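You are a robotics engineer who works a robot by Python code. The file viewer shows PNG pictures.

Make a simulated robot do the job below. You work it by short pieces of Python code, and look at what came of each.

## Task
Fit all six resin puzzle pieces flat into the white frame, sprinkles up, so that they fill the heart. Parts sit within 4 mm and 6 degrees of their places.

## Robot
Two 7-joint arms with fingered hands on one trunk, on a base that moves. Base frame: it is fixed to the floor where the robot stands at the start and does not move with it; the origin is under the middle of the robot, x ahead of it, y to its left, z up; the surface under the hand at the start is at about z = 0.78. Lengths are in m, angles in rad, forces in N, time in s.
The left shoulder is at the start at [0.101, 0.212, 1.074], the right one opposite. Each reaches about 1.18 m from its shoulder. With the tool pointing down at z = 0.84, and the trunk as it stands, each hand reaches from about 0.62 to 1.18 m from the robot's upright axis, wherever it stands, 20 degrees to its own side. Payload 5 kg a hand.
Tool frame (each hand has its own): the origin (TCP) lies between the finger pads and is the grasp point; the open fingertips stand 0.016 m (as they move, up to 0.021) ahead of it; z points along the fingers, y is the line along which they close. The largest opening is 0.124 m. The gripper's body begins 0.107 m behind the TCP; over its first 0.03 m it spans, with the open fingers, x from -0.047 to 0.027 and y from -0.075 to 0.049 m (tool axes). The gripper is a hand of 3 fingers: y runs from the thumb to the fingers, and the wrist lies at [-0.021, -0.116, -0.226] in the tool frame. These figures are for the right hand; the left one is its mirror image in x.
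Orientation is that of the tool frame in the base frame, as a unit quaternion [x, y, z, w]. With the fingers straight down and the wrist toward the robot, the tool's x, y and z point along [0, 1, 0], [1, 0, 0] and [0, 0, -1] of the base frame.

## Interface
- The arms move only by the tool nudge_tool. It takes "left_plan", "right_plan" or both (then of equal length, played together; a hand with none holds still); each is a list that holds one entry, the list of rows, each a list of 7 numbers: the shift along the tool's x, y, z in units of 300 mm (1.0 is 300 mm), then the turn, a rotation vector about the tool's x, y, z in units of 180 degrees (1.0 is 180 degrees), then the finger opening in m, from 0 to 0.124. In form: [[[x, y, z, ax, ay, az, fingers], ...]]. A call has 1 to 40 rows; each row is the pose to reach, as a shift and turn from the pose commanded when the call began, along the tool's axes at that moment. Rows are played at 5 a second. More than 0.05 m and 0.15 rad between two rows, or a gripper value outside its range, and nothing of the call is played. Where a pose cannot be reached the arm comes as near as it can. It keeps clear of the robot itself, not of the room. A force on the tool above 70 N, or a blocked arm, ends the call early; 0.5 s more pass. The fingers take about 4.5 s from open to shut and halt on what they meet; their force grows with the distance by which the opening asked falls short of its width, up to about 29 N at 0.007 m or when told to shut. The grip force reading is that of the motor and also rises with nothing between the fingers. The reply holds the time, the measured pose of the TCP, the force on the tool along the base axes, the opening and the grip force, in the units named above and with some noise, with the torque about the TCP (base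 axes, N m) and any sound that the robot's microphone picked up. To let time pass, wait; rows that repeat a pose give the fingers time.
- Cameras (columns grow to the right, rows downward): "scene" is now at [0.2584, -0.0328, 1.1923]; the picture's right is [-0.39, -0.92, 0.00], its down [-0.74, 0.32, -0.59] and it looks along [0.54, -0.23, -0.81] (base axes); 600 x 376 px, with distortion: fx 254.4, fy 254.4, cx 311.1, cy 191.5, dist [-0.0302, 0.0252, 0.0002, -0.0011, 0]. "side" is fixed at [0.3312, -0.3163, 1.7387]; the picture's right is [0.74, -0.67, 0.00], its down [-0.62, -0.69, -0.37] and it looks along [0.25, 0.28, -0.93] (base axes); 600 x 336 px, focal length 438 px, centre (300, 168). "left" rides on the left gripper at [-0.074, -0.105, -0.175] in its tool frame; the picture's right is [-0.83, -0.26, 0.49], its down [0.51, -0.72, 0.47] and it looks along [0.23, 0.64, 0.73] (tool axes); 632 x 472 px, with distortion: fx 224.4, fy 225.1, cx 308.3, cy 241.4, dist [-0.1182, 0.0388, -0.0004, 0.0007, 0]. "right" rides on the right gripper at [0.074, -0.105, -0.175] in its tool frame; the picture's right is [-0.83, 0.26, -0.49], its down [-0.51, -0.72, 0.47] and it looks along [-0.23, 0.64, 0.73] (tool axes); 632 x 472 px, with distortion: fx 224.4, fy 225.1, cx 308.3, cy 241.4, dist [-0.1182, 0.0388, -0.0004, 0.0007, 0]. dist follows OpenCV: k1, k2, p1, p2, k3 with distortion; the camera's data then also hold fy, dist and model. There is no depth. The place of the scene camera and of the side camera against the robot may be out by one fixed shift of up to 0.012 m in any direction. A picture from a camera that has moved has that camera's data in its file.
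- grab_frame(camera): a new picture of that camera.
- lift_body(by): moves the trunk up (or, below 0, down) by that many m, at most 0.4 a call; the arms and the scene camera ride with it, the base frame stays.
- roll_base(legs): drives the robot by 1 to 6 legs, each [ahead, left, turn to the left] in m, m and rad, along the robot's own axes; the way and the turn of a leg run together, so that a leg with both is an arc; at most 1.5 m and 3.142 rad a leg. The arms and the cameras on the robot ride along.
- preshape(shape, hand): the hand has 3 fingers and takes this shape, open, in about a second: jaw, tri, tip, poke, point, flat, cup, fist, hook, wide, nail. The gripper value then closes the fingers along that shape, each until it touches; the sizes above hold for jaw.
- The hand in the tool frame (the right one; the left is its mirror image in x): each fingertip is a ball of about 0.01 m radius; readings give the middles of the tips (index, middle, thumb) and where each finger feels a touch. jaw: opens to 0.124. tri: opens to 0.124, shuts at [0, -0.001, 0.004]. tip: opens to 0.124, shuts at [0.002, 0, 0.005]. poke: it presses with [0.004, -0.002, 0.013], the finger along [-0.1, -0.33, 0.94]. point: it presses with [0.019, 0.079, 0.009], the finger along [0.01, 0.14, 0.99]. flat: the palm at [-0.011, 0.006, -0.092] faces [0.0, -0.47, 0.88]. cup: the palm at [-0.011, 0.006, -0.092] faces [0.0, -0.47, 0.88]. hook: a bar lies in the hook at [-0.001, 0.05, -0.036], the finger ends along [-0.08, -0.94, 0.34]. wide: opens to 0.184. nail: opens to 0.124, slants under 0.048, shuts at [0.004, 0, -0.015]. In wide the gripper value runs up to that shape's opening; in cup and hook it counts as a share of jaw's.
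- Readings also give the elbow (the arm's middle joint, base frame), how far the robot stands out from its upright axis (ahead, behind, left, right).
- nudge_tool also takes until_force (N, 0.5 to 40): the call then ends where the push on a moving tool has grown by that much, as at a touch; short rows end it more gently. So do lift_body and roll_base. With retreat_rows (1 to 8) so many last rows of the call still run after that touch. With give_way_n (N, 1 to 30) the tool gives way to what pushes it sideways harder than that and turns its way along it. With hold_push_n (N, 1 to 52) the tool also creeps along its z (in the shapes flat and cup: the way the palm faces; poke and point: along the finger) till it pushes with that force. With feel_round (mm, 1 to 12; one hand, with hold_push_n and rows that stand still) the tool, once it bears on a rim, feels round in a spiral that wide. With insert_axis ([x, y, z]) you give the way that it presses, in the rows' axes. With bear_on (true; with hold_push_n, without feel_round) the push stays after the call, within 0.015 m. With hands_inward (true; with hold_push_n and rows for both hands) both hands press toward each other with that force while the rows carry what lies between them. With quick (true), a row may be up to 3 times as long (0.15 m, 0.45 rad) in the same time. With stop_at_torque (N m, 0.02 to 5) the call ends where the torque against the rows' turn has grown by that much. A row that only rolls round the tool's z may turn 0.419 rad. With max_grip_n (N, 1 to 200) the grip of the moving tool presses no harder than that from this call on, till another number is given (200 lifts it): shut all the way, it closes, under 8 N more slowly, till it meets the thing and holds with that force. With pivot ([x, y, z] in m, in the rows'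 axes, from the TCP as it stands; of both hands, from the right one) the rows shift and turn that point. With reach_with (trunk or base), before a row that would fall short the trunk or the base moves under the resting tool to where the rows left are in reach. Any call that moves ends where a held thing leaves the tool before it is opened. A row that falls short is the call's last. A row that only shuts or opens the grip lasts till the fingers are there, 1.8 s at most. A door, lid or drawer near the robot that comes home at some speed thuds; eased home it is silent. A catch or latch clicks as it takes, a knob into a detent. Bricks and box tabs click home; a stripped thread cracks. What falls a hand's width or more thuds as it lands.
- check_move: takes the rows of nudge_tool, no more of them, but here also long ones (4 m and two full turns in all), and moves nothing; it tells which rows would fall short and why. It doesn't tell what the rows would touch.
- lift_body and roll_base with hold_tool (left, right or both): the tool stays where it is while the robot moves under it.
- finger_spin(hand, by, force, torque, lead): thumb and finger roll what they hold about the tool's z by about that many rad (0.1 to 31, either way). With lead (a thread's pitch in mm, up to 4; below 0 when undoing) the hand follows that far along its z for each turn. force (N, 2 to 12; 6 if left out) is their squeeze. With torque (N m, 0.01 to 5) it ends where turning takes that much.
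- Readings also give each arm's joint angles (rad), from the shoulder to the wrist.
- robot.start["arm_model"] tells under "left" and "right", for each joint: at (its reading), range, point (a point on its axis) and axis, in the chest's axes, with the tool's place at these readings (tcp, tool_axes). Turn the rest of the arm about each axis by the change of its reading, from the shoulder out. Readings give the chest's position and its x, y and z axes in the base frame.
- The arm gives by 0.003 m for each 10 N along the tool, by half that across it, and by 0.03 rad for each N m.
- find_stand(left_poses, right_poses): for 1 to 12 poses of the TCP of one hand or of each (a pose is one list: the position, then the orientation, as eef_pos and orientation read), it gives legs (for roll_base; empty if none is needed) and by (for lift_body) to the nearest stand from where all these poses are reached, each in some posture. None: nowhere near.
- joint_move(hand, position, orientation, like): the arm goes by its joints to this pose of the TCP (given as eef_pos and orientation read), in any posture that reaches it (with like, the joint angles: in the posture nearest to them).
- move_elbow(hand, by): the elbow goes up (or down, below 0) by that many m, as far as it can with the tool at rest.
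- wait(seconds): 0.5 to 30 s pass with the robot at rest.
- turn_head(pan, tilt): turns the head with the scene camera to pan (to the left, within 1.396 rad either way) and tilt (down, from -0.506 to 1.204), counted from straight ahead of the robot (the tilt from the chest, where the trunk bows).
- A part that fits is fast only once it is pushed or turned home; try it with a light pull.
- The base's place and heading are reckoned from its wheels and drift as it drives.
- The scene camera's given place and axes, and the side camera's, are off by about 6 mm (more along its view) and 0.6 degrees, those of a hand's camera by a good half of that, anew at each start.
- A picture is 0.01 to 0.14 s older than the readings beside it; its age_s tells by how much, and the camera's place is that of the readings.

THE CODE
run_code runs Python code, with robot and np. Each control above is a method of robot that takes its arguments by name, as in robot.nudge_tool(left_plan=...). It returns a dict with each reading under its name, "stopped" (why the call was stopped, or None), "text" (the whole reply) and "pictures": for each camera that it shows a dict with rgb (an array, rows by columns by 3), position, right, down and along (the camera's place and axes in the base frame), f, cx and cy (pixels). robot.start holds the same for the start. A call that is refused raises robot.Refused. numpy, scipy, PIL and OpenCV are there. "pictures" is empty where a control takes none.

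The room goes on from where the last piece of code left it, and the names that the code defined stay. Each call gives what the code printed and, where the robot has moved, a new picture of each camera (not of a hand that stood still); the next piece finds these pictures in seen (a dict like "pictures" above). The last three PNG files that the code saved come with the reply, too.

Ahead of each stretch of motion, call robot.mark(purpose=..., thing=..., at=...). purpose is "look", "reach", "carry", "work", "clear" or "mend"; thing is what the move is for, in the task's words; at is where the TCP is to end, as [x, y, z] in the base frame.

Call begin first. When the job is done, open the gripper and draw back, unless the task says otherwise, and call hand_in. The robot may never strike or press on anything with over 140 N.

Request:
begin()

```text
The code runs in /workdir/runs/start0.
clock: 0.0
left_eef_pos: [0.6778, 0.1582, 1.0008]
left_orientation: [0.707, 0.707, 0.0, 0.001]
left_wrist_force: [-1.5, 0.0, -0.3]
left_wrist_torque: [-0.03, 0.0, 0.01]
left_width: 0.1237
left_gripper_force: 0.1
left_shape: jaw
left_fingertips: [[-0.0089, 0.0712, 0.0046], [0.0158, 0.0715, 0.0046], [0.0004, -0.072, 0.002]]
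left_joint angles: [1.775, 0.693, -0.644, 2.19, 0.942, -2.011, 0.97]
left_elbow: [0.4605, 0.501, 0.9411]
right_eef_pos: [0.609, -0.5026, 1.0214]
right_orientation: [0.707, 0.707, -0.001, 0.001]
right_wrist_force: [0.6, 0.2, -0.1]
right_wrist_torque: [0.0, 0.01, -0.02]
right_width: 0.1238
right_gripper_force: 0.1
right_shape: jaw
right_fingertips: [[0.0084, 0.0716, 0.0046], [-0.0169, 0.072, 0.0047], [-0.0002, -0.072, 0.002]]
right_joint angles: [0.588, 1.492, 0.517, 2.075, 1.428, -1.438, 0.468]
right_elbow: [0.1321, -0.6891, 1.0545]
trunk travel left (down, up): [-0.263, 0.301]
robot x, y, heading: [0.0038, 0.0025, 0.003]
stands out: [0.773, 0.299, 0.594, 0.771]
chest position: [0.0857, 0.0003, 1.0861]
chest axes: [[0.8013, 0.0, -0.5982], [0.0, 1.0, 0.0], [0.5982, 0.0, 0.8013]]
head pan, tilt: [-0.403, 0.939]
at 0 s; pictures: scene, right, left, side
```

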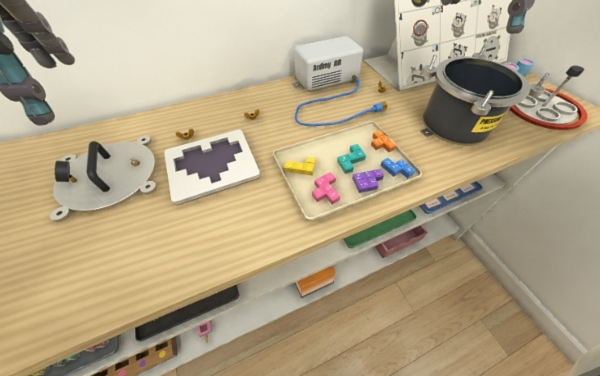

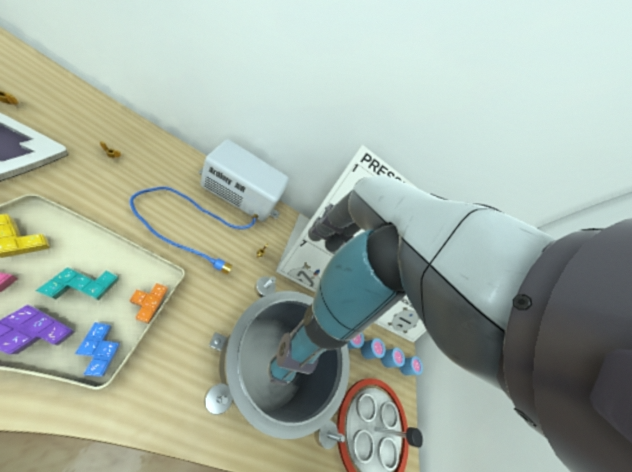

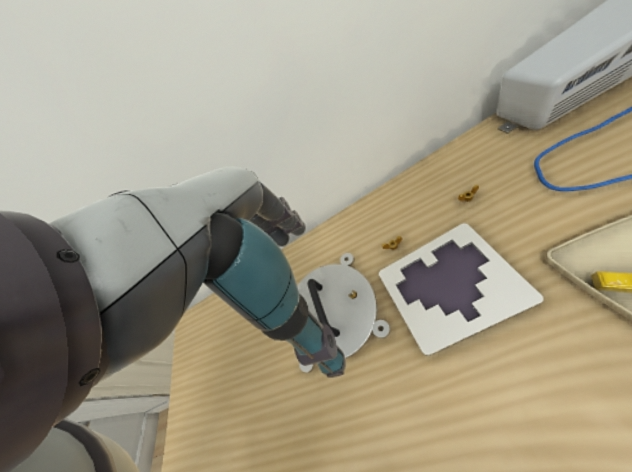

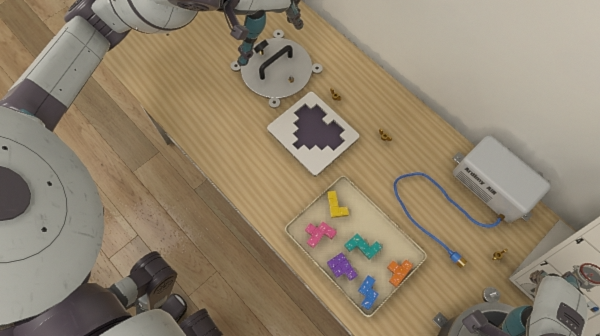

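```python
import cv2, numpy as np
from PIL import Image
S=robot.start
print(S.keys())
for k,p in S['pictures'].items():
    print(k,{a:(b if a!='rgb' else b.shape) for a,b in p.items()})
print(S['arm_model'])
def save(name,img): Image.fromarray(np.clip(img,0,255).astype(np.uint8)).save(name)
def crop(p,x0,y0,x1,y1,s=6):
    return cv2.resize(p['rgb'][y0:y1,x0:x1],None,fx=s,fy=s,interpolation=cv2.INTER_CUBIC)
P=S['pictures']
save('a.png',crop(P['scene'],150,110,440,230,5))
save('b.png',crop(P['side'],255,80,440,325,5))
save('c.png',crop(P['right'],0,180,200,400,5))
```

```text
dict_keys(['stopped', 'text', 'clock', 'left_eef_pos', 'left_orientation', 'left_wrist_force', 'left_wrist_torque', 'left_width', 'left_gripper_force', 'left_shape', 'left_fingertips', 'left_joint angles', 'left_elbow', 'right_eef_pos', 'right_orientation', 'right_wrist_force', 'right_wrist_torque', 'right_width', 'right_gripper_force', 'right_shape', 'right_fingertips', 'right_joint angles', 'right_elbow', 'trunk travel left (down, up)', 'robot x, y, heading', 'stands out', 'chest position', 'chest axes', 'head pan, tilt', 'pictures', 'arm_model'])
scene {'position': array([ 0.2584, -0.0328,  1.1923]), 'right': array([-0.3918, -0.9201,  0.    ]), 'down': array([-0.7425,  0.3162, -0.5905]), 'along': array([ 0.5433, -0.2314, -0.807 ]), 'f': 254.4, 'cx': 311.1, 'cy': 191.5, 'fy': 254.4, 'dist': array([-0.0302,  0.0252,  0.0002, -0.0011,  0.    ]), 'model': 'radial', 'age_s': 0.048, 'rgb': (376, 600, 3)}
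right {'position': array([ 0.5032, -0.4282,  1.1963]), 'right': array([ 0.263 , -0.8303,  0.4913]), 'down': array([-0.7211, -0.5075, -0.4717]), 'along': array([ 0.641 , -0.2302, -0.7321]), 'f': 224.4, 'cx': 308.3, 'cy': 241.4, 'fy': 225.1, 'dist': array([-0.1182,  0.0388, -0.0004,  0.0007,  0.    ]), 'model': 'radial', 'age_s': 0.036, 'rgb': (472, 632, 3)}
left {'position': array([0.5712, 0.0855, 1.1762]), 'right': array([-0.2615, -0.83  , -0.4927]), 'down': array([-0.7223,  0.5069, -0.4706]), 'along': array([ 0.6404,  0.2328, -0.7319]), 'f': 224.4, 'cx': 308.3, 'cy': 241.4, 'fy': 225.1, 'dist': array([-0.1182,  0.0388, -0.0004,  0.0007,  0.    ]), 'model': 'radial', 'age_s': 0.02, 'rgb': (472, 632, 3)}
side {'position': array([ 0.3312, -0.3163,  1.7387]), 'right': array([ 0.7428, -0.6695,  0.    ]), 'down': array([-0.6212, -0.6892, -0.3729]), 'along': array([ 0.2497,  0.277 , -0.9279]), 'f': 438.0, 'cx': 300.0, 'cy': 168.0, 'age_s': 0.082, 'rgb': (336, 600, 3)}
{'left': {'at': [1.77448, 0.6922, -0.64333, 2.19109, 0.94213, -2.0101, 0.9704], 'range': [[-1.15192, 2.96706], [-0.40143, 2.56563], [-2.56563, 2.56563], [0.03491, 2.51327], [-2.86234, 2.86234], [-2.00713, 2.00713], [-3.00197, 3.00197]], 'point': [[0.02, 0.1279, 0.0], [0.02, 0.2117, 0.0], [0.1282, 0.3033, 0.0224], [0.3883, 0.5004, 0.1054], [0.3774, 0.4039, 0.2142], [0.2979, 0.1797, 0.3974], [0.3507, 0.1797, 0.382]], 'axis': [[0.0, -1.0, 0.0], [-0.2024, 0.0, 0.9793], [-0.754, -0.6382, -0.1558], [0.6214, -0.616, -0.4842], [0.2648, 0.7468, -0.6101], [-0.231, -0.5651, -0.792], [-0.96, -0.0002, 0.2801]], 'slides': [False, False, False, False, False, False, False], 'tcp': [0.5255, 0.1584, 0.2859], 'tool_axes': [[-0.0002, 1.0, -0.0001], [0.8014, 0.0002, 0.5981], [0.5981, 0.0001, -0.8014]]}, 'right': {'at': [0.58748, 1.49295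, 0.51592, 2.0745, 1.42803, -1.43798, 0.46845], 'range': [[-1.15192, 2.96706], [-0.40143, 2.56563], [-2.56563, 2.56563], [0.03491, 2.51327], [-2.86234, 2.86234], [-2.00713, 2.00713], [-3.00197, 3.00197]], 'point': [[0.02, -0.128, 0.0], [0.02, -0.2117, 0.0], [0.0262, -0.3548, -0.0093], [0.0569, -0.6901, 0.001], [0.119, -0.6588, 0.1292], [0.2315, -0.5244, 0.373], [0.2843, -0.5244, 0.3576]], 'axis': [[0.0, -1.0, 0.0], [-0.8324, 0.0, -0.5542], [0.0431, -0.997, -0.0648], [-0.8912, -0.0677, 0.4485], [0.3746, 0.4476, 0.812], [0.1263, -0.8922, 0.4335], [0.96, -0.0001, -0.2798]], 'slides': [False, False, False, False, False, False, False], 'tcp': [0.4592, -0.5031, 0.2616], 'tool_axes': [[0.0, 1.0, -0.0001], [0.8013, 0.0, 0.5983], [0.5983, -0.0001, -0.8013]]}}
at 0 s; pictures: a.png, b.png, c.png
```

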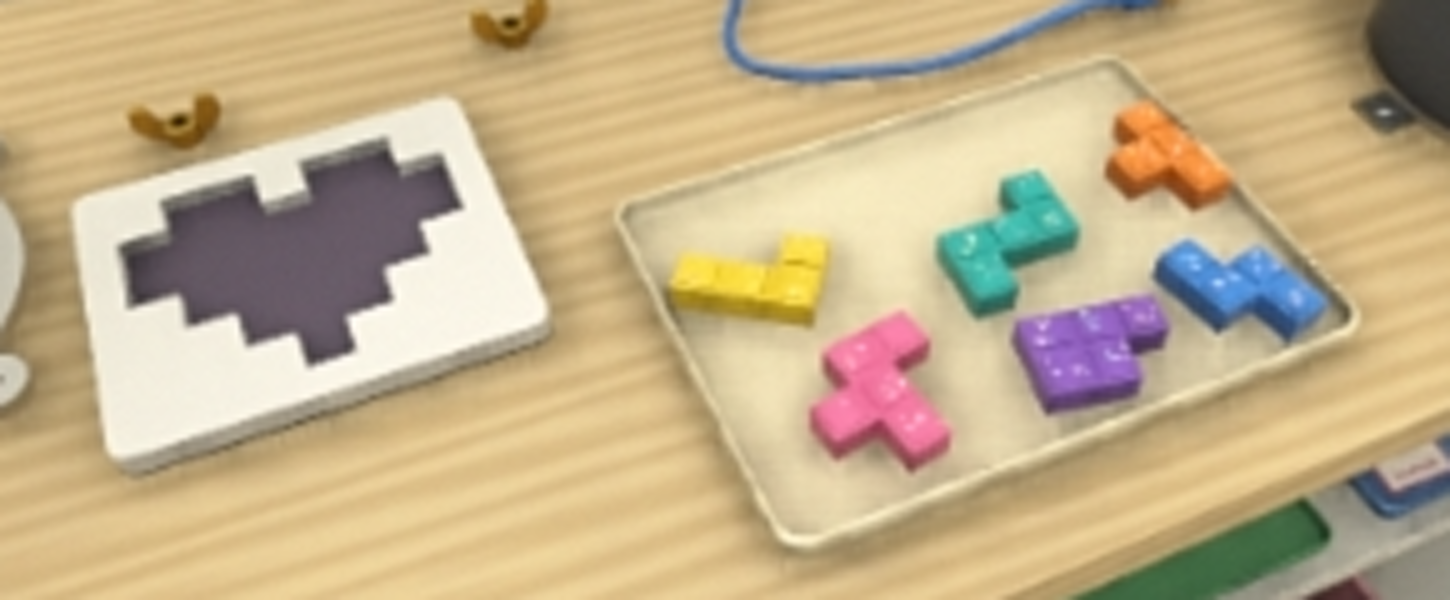

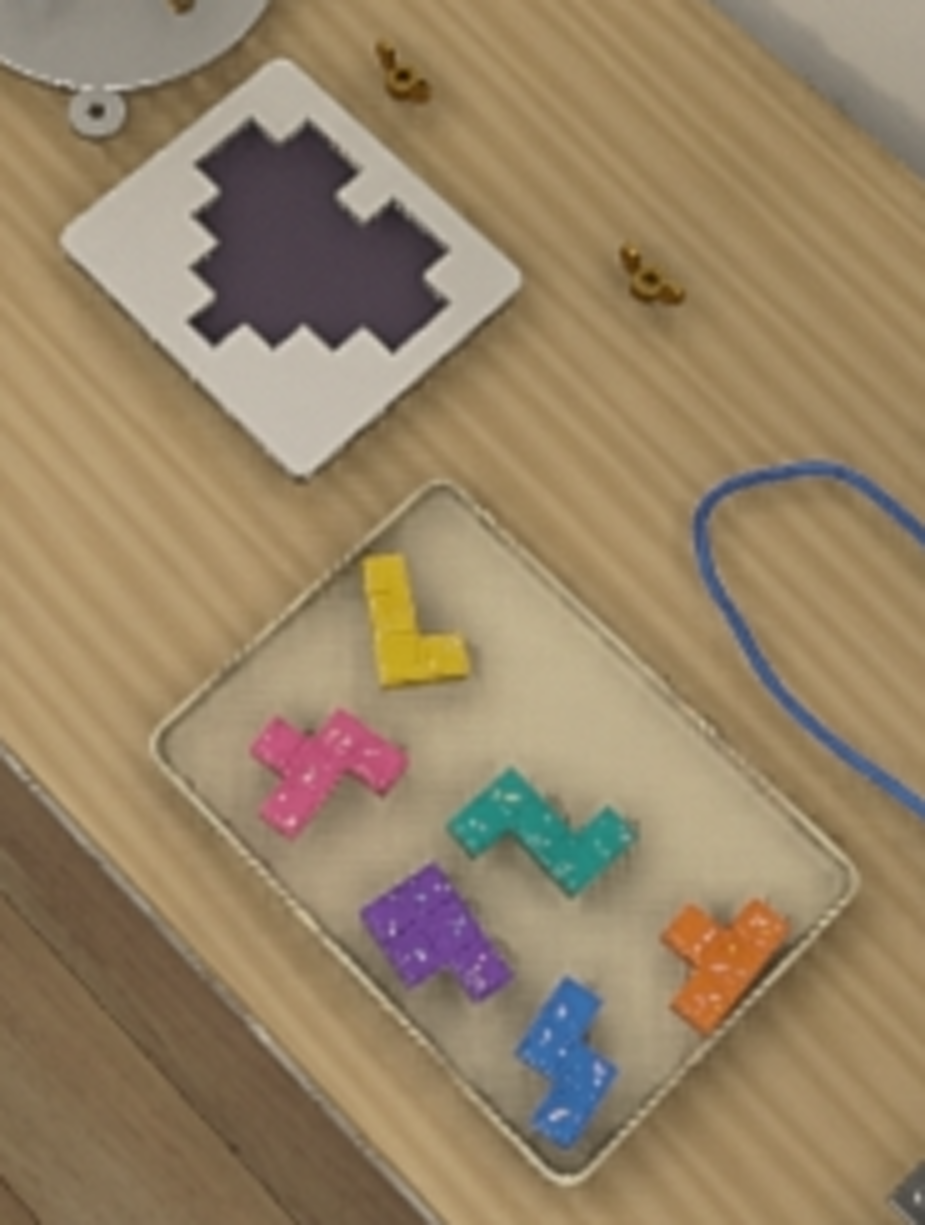

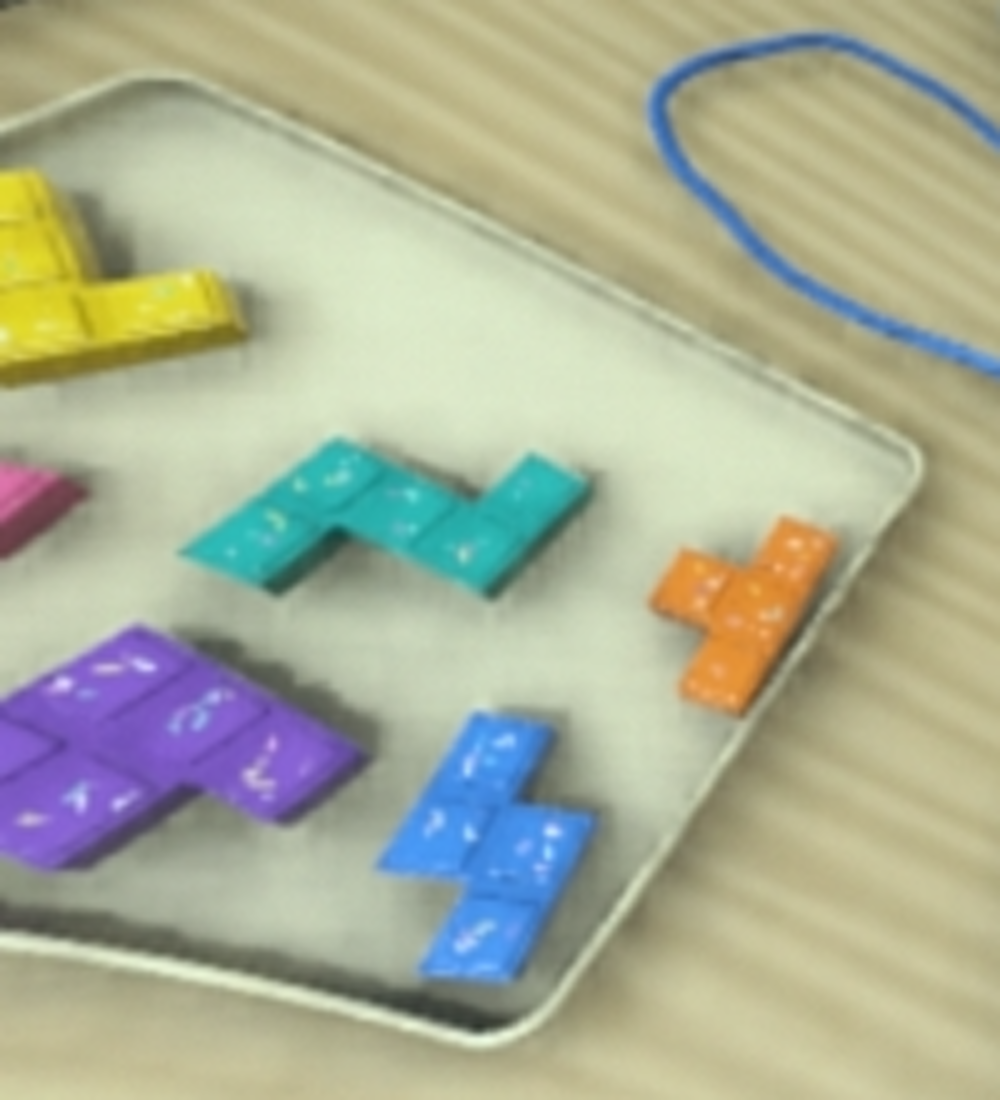

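```python
from scipy.spatial.transform import Rotation as Rot
from scipy.optimize import least_squares, minimize
def camR(p):
    R=np.array([p['right'],p['down'],p['along']],float)
    u,s,vt=np.linalg.svd(R); return u@vt
def proj(p,X):
    X=np.asarray(X,float); sh=X.shape[:-1]
    Y=(X.reshape(-1,3)-p['position'])@camR(p).T
    x=Y[:,0]/Y[:,2]; y=Y[:,1]/Y[:,2]
    d=p.get('dist',None)
    if d is not None:
        k1,k2,p1,p2,k3=d; r2=x*x+y*y; k=1+k1*r2+k2*r2*r2+k3*r2**3
        x,y=x*k+2*p1*x*y+p2*(r2+2*x*x), y*k+p1*(r2+2*y*y)+2*p2*x*y
    return np.stack([p['f']*x+p['cx'],p.get('fy',p['f'])*y+p['cy']],-1).reshape(sh+(2,))
def ray(p,uv):
    uv=np.asarray(uv,float).reshape(-1,2)
    xd=(uv[:,0]-p['cx'])/p['f']; yd=(uv[:,1]-p['cy'])/p.get('fy',p['f'])
    x,y=xd.copy(),yd.copy()
    d=p.get('dist',None)
    if d is not None:
        k1,k2,p1,p2,k3=d
        for i in range(60):
            r2=x*x+y*y; k=1+k1*r2+k2*r2*r2+k3*r2**3
            x,y=(xd-(2*p1*x*y+p2*(r2+2*x*x)))/k,(yd-(p1*(r2+2*y*y)+2*p2*x*y))/k
    D=np.stack([x,y,np.ones_like(x)],-1)@camR(p)
    return D/np.linalg.norm(D,axis=1,keepdims=True)
def back(p,uv,z):
    D=ray(p,uv); t=(z-p['position'][2])/D[:,2]
    return p['position']+D*t[:,None]
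def ortho(p,xr,yr,z,res=0.0005):
    xs=np.arange(xr[1],xr[0],-res); ys=np.arange(yr[1],yr[0],-res)
    X,Y=np.meshgrid(xs,ys,indexing='ij')
    uv=proj(p,np.stack([X,Y,np.full_like(X,z)],-1)).astype(np.float32)
    return cv2.remap(p['rgb'].astype(np.float32),uv[...,0],uv[...,1],cv2.INTER_CUBIC)
def grid(img,xr,yr,res,step=0.02):
    img=np.ascontiguousarray(np.clip(img,0,255).astype(np.uint8)); o=img.copy()
    for x in np.arange(np.ceil(xr[0]/step)*step,xr[1],step):
        r=int(round((xr[1]-x)/res)); cv2.line(o,(0,r),(img.shape[1],r),(0,0,0),1)
    for y in np.arange(np.ceil(yr[0]/step)*step,yr[1],step):
        c=int(round((yr[1]-y)/res)); cv2.line(o,(c,0),(c,img.shape[0]),(0,0,0),1)
    img=cv2.addWeighted(img,0.8,o,0.2,0)
    for x in np.arange(np.ceil(xr[0]/step)*step,xr[1],step):
        r=int(round((xr[1]-x)/res)); cv2.putText(img,'%.2f'%x,(0,r),0,0.35,(255,0,0),1)
    for y in np.arange(np.ceil(yr[0]/step)*step,yr[1],step):
        c=int(round((yr[1]-y)/res)); cv2.putText(img,'%.2f'%y,(c-15,10),0,0.35,(255,0,0),1)
    return img
def avg(cam,n=8):
    acc=None
    for i in range(n):
        r=robot.grab_frame(camera=cam); p=r['pictures'][cam]
        acc=p['rgb'].astype(np.float32) if acc is None else acc+p['rgb']
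    q=dict(p); q['rgb']=acc/n; return q
r=robot.grab_frame(camera='scene'); print(r['text'], r.keys())
A={c:avg(c) for c in ['scene','side','left','right']}
print(robot.grab_frame(camera='scene')['text'])
xr=(0.44,0.78); yr=(-0.36,0.12)
for c in ['scene','side']:
    save(c+'_o.png',grid(ortho(A[c],xr,yr,0.79,0.0004),xr,yr,0.0004))
a=ortho(A['left'],xr,yr,0.79,0.0004); b=ortho(A['right'],xr,yr,0.79,0.0004)
m=np.where((b.sum(-1,keepdims=True)>0)&(a.sum(-1,keepdims=True)>0),(a+b)/2,a+b)
save('hands_o.png',grid(m,xr,yr,0.0004))
```

```text
taken dict_keys(['stopped', 'text', 'taken', 'pictures'])
taken
at 0 s; pictures: scene_o.png, side_o.png, hands_o.png
```

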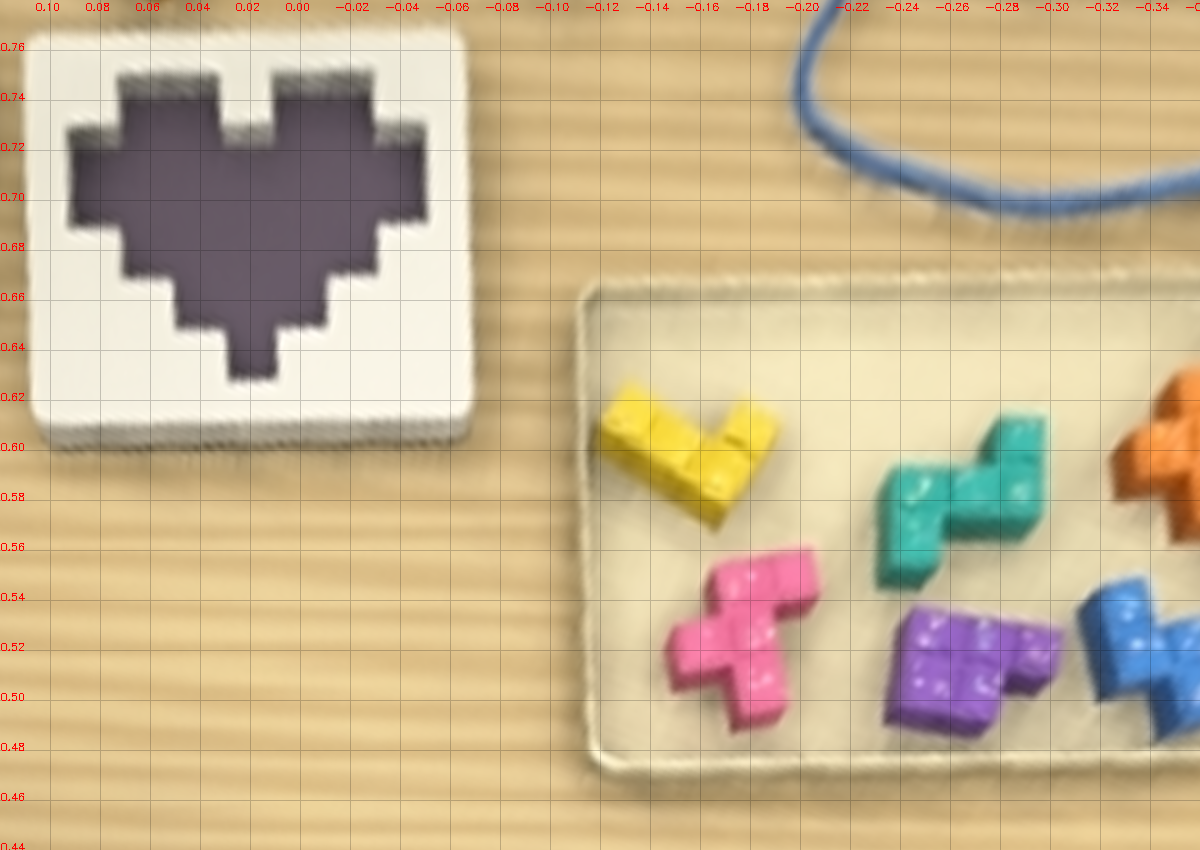

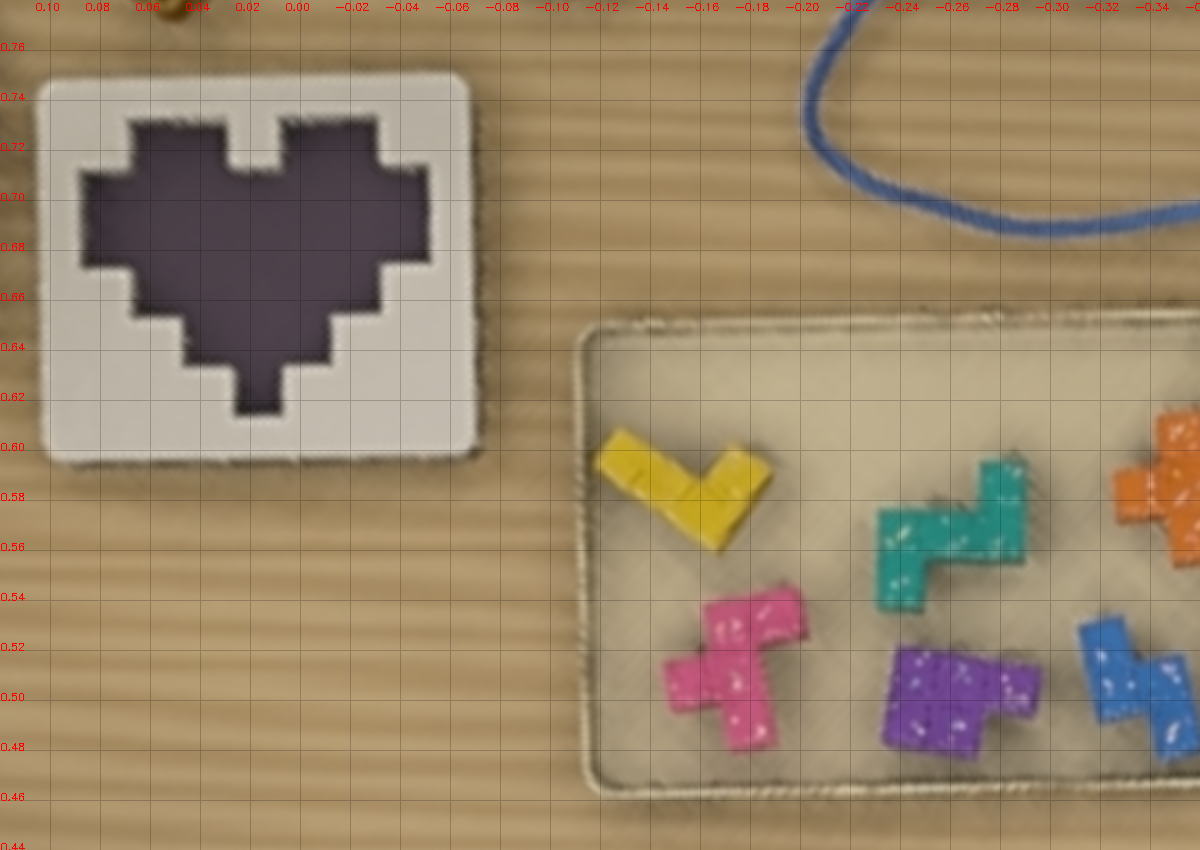

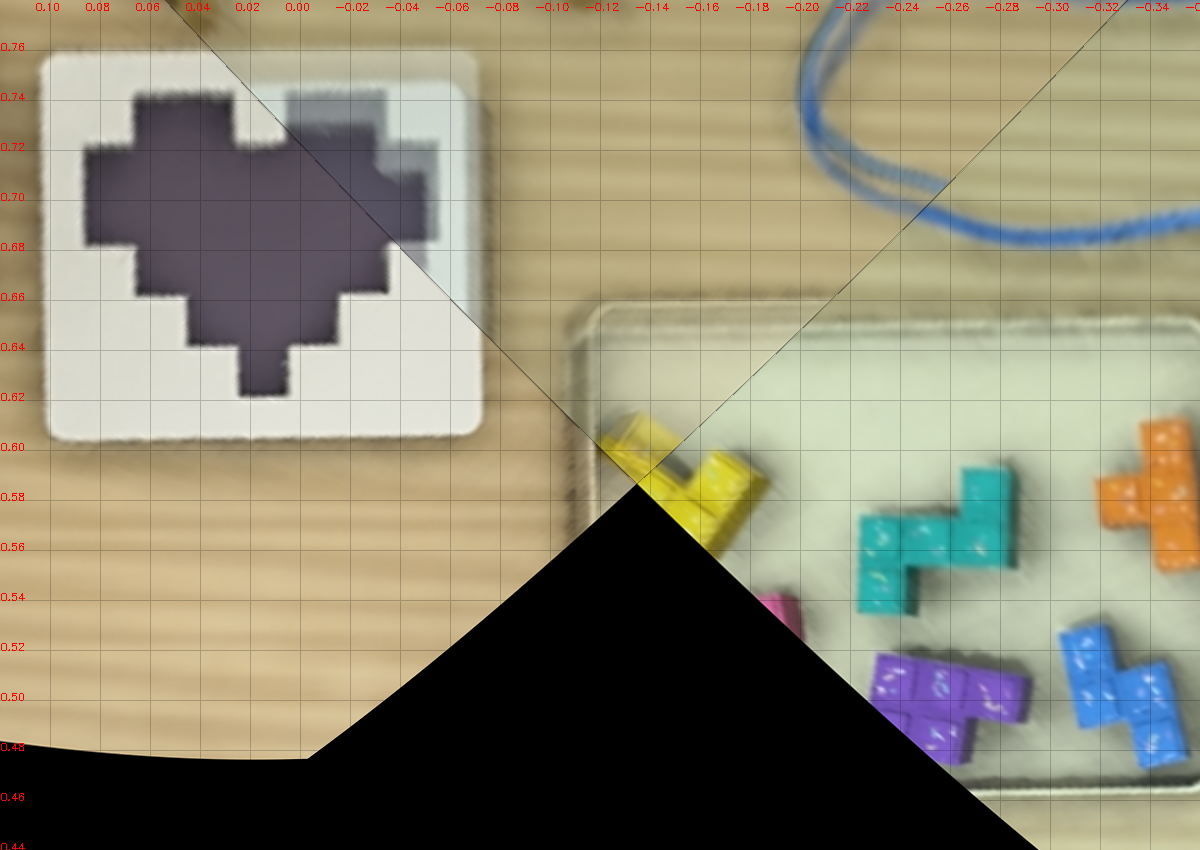

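```python
heart=[".XX.XX.","XXXXXXX","XXXXXXX",".XXXXX.","..XXX..","...X..."]
def cells(rows): return [(r,c) for r,s in enumerate(rows) for c,ch in enumerate(s) if ch=='X']
H=set(cells(heart))
SH={'teal':["..X","XXX","X.."],'pink':[".XX","XX.",".X."],'purple':["XXX","XX."],'orange':[".X","XX",".X"],'blue':["X.","XX",".X"],'yellow':["..X","XXX"]}
def rotc(cs,k):
    for i in range(k%4): cs=[(-c,r) for r,c in cs]  # CCW seen from above
    return cs
PL={}
for n,s in SH.items():
    L=[];seen_=set()
    for k in range(4):
        cs=rotc(cells(s),k)
        for dr in range(-4,10):
            for dc in range(-4,10):
                t=frozenset((r+dr,c+dc) for r,c in cs)
                if t<=H and t not in seen_: seen_.add(t); L.append((k,dr,dc,t))
    PL[n]=L
sols=[]
def rec(rem,names,cur):
    if not names: sols.append(dict(cur)); return
    f=min(rem)
    for n in names:
        for pl in PL[n]:
            if f in pl[3] and pl[3]<=rem: rec(rem-pl[3],[m for m in names if m!=n],cur+[(n,pl)])
rec(frozenset(H),list(SH),[])
let={'teal':'Z','pink':'F','purple':'P','orange':'T','blue':'S','yellow':'L'}
for s in sols:
    g=[['.']*7 for _ in range(6)]
    for n,pl in s.items():
        for r,c in pl[3]: g[r][c]=let[n]
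    print('\n'.join(' '.join(x) for x in g)); print({n:pl[0]*90 for n,pl in s.items()}); print()
save('a.png',crop(A['left'],230,180,370,390,5))
save('b.png',crop(A['right'],250,180,390,400,5))
save('c.png',crop(A['scene'],0,0,110,140,7))
```

```text
. Z Z . T S .
P P Z T T S S
P P Z Z T L S
. P F L L L .
. . F F F . .
. . . F . . .
{'teal': 90, 'orange': 0, 'blue': 0, 'purple': 270, 'yellow': 0, 'pink': 90}
at 0 s; pictures: a.png, b.png, c.png
```

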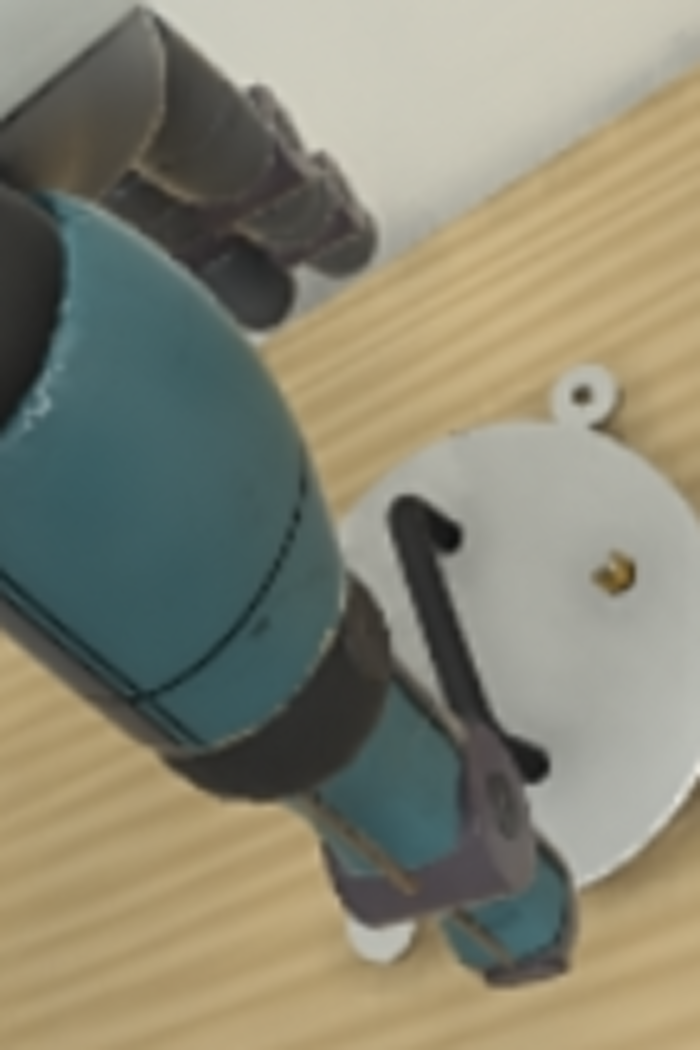

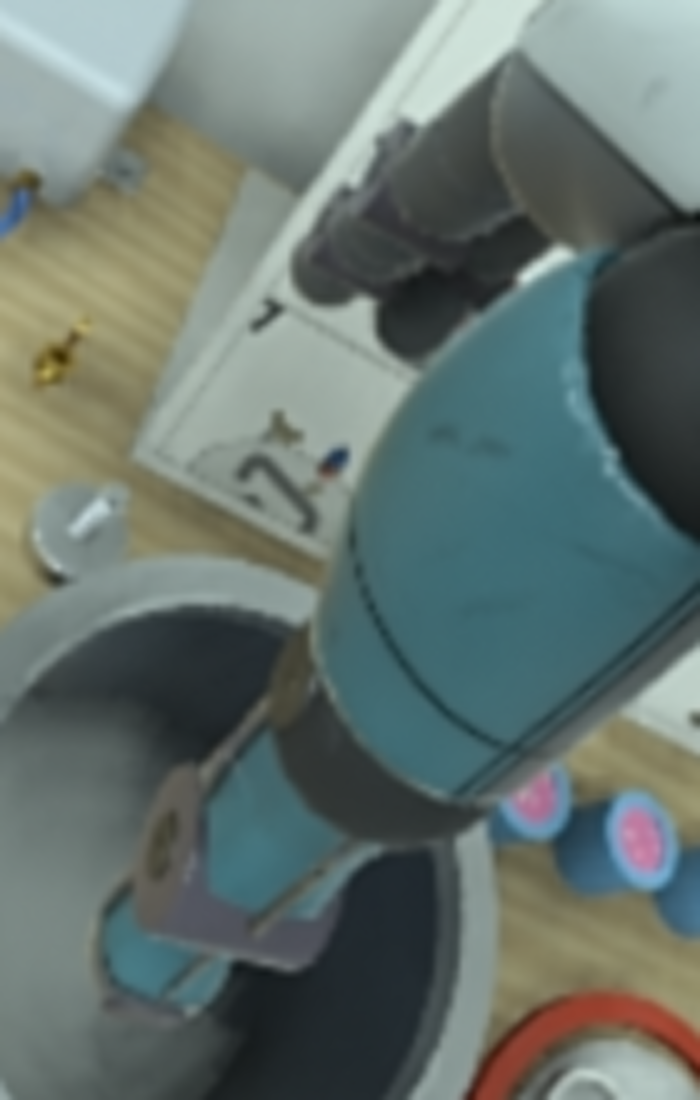

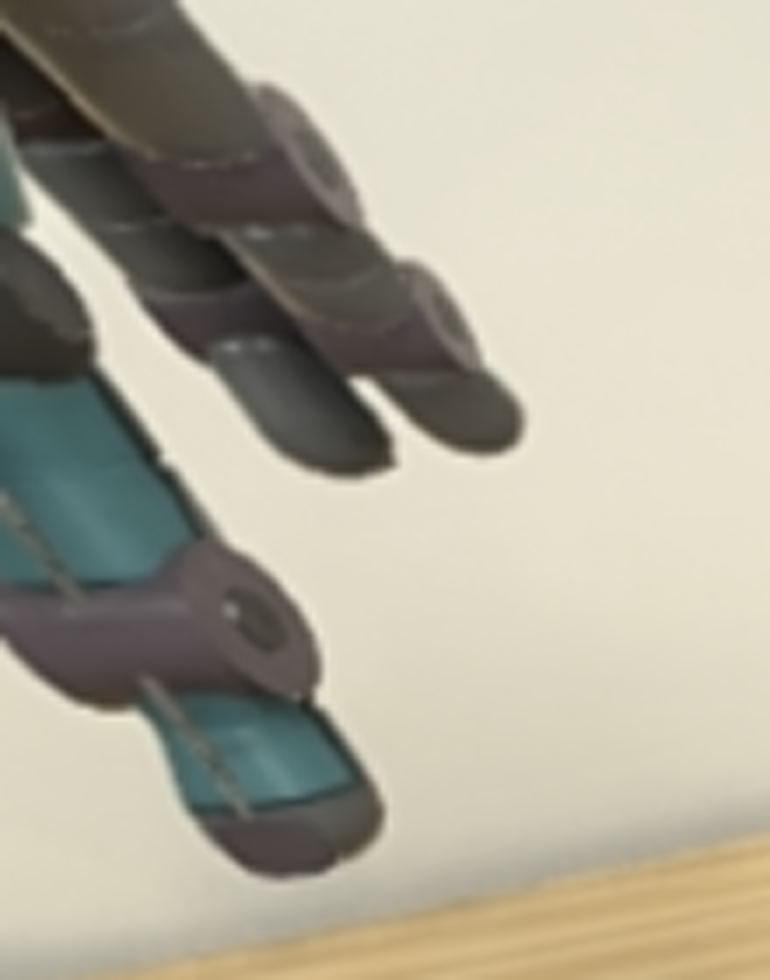

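```python
def cropL(p,x0,y0,x1,y1,s=6):
    return cv2.resize(p['rgb'][y0:y1,x0:x1].astype(np.float32),None,fx=s,fy=s,interpolation=cv2.INTER_LANCZOS4)
save('a.png',cropL(A['scene'],275,125,425,215,10))
save('b.png',cropL(A['right'],0,205,130,365,8))
save('c.png',cropL(A['left'],370,215,632,365,5))
```

```text
at 0 s; pictures: a.png, b.png, c.png
```

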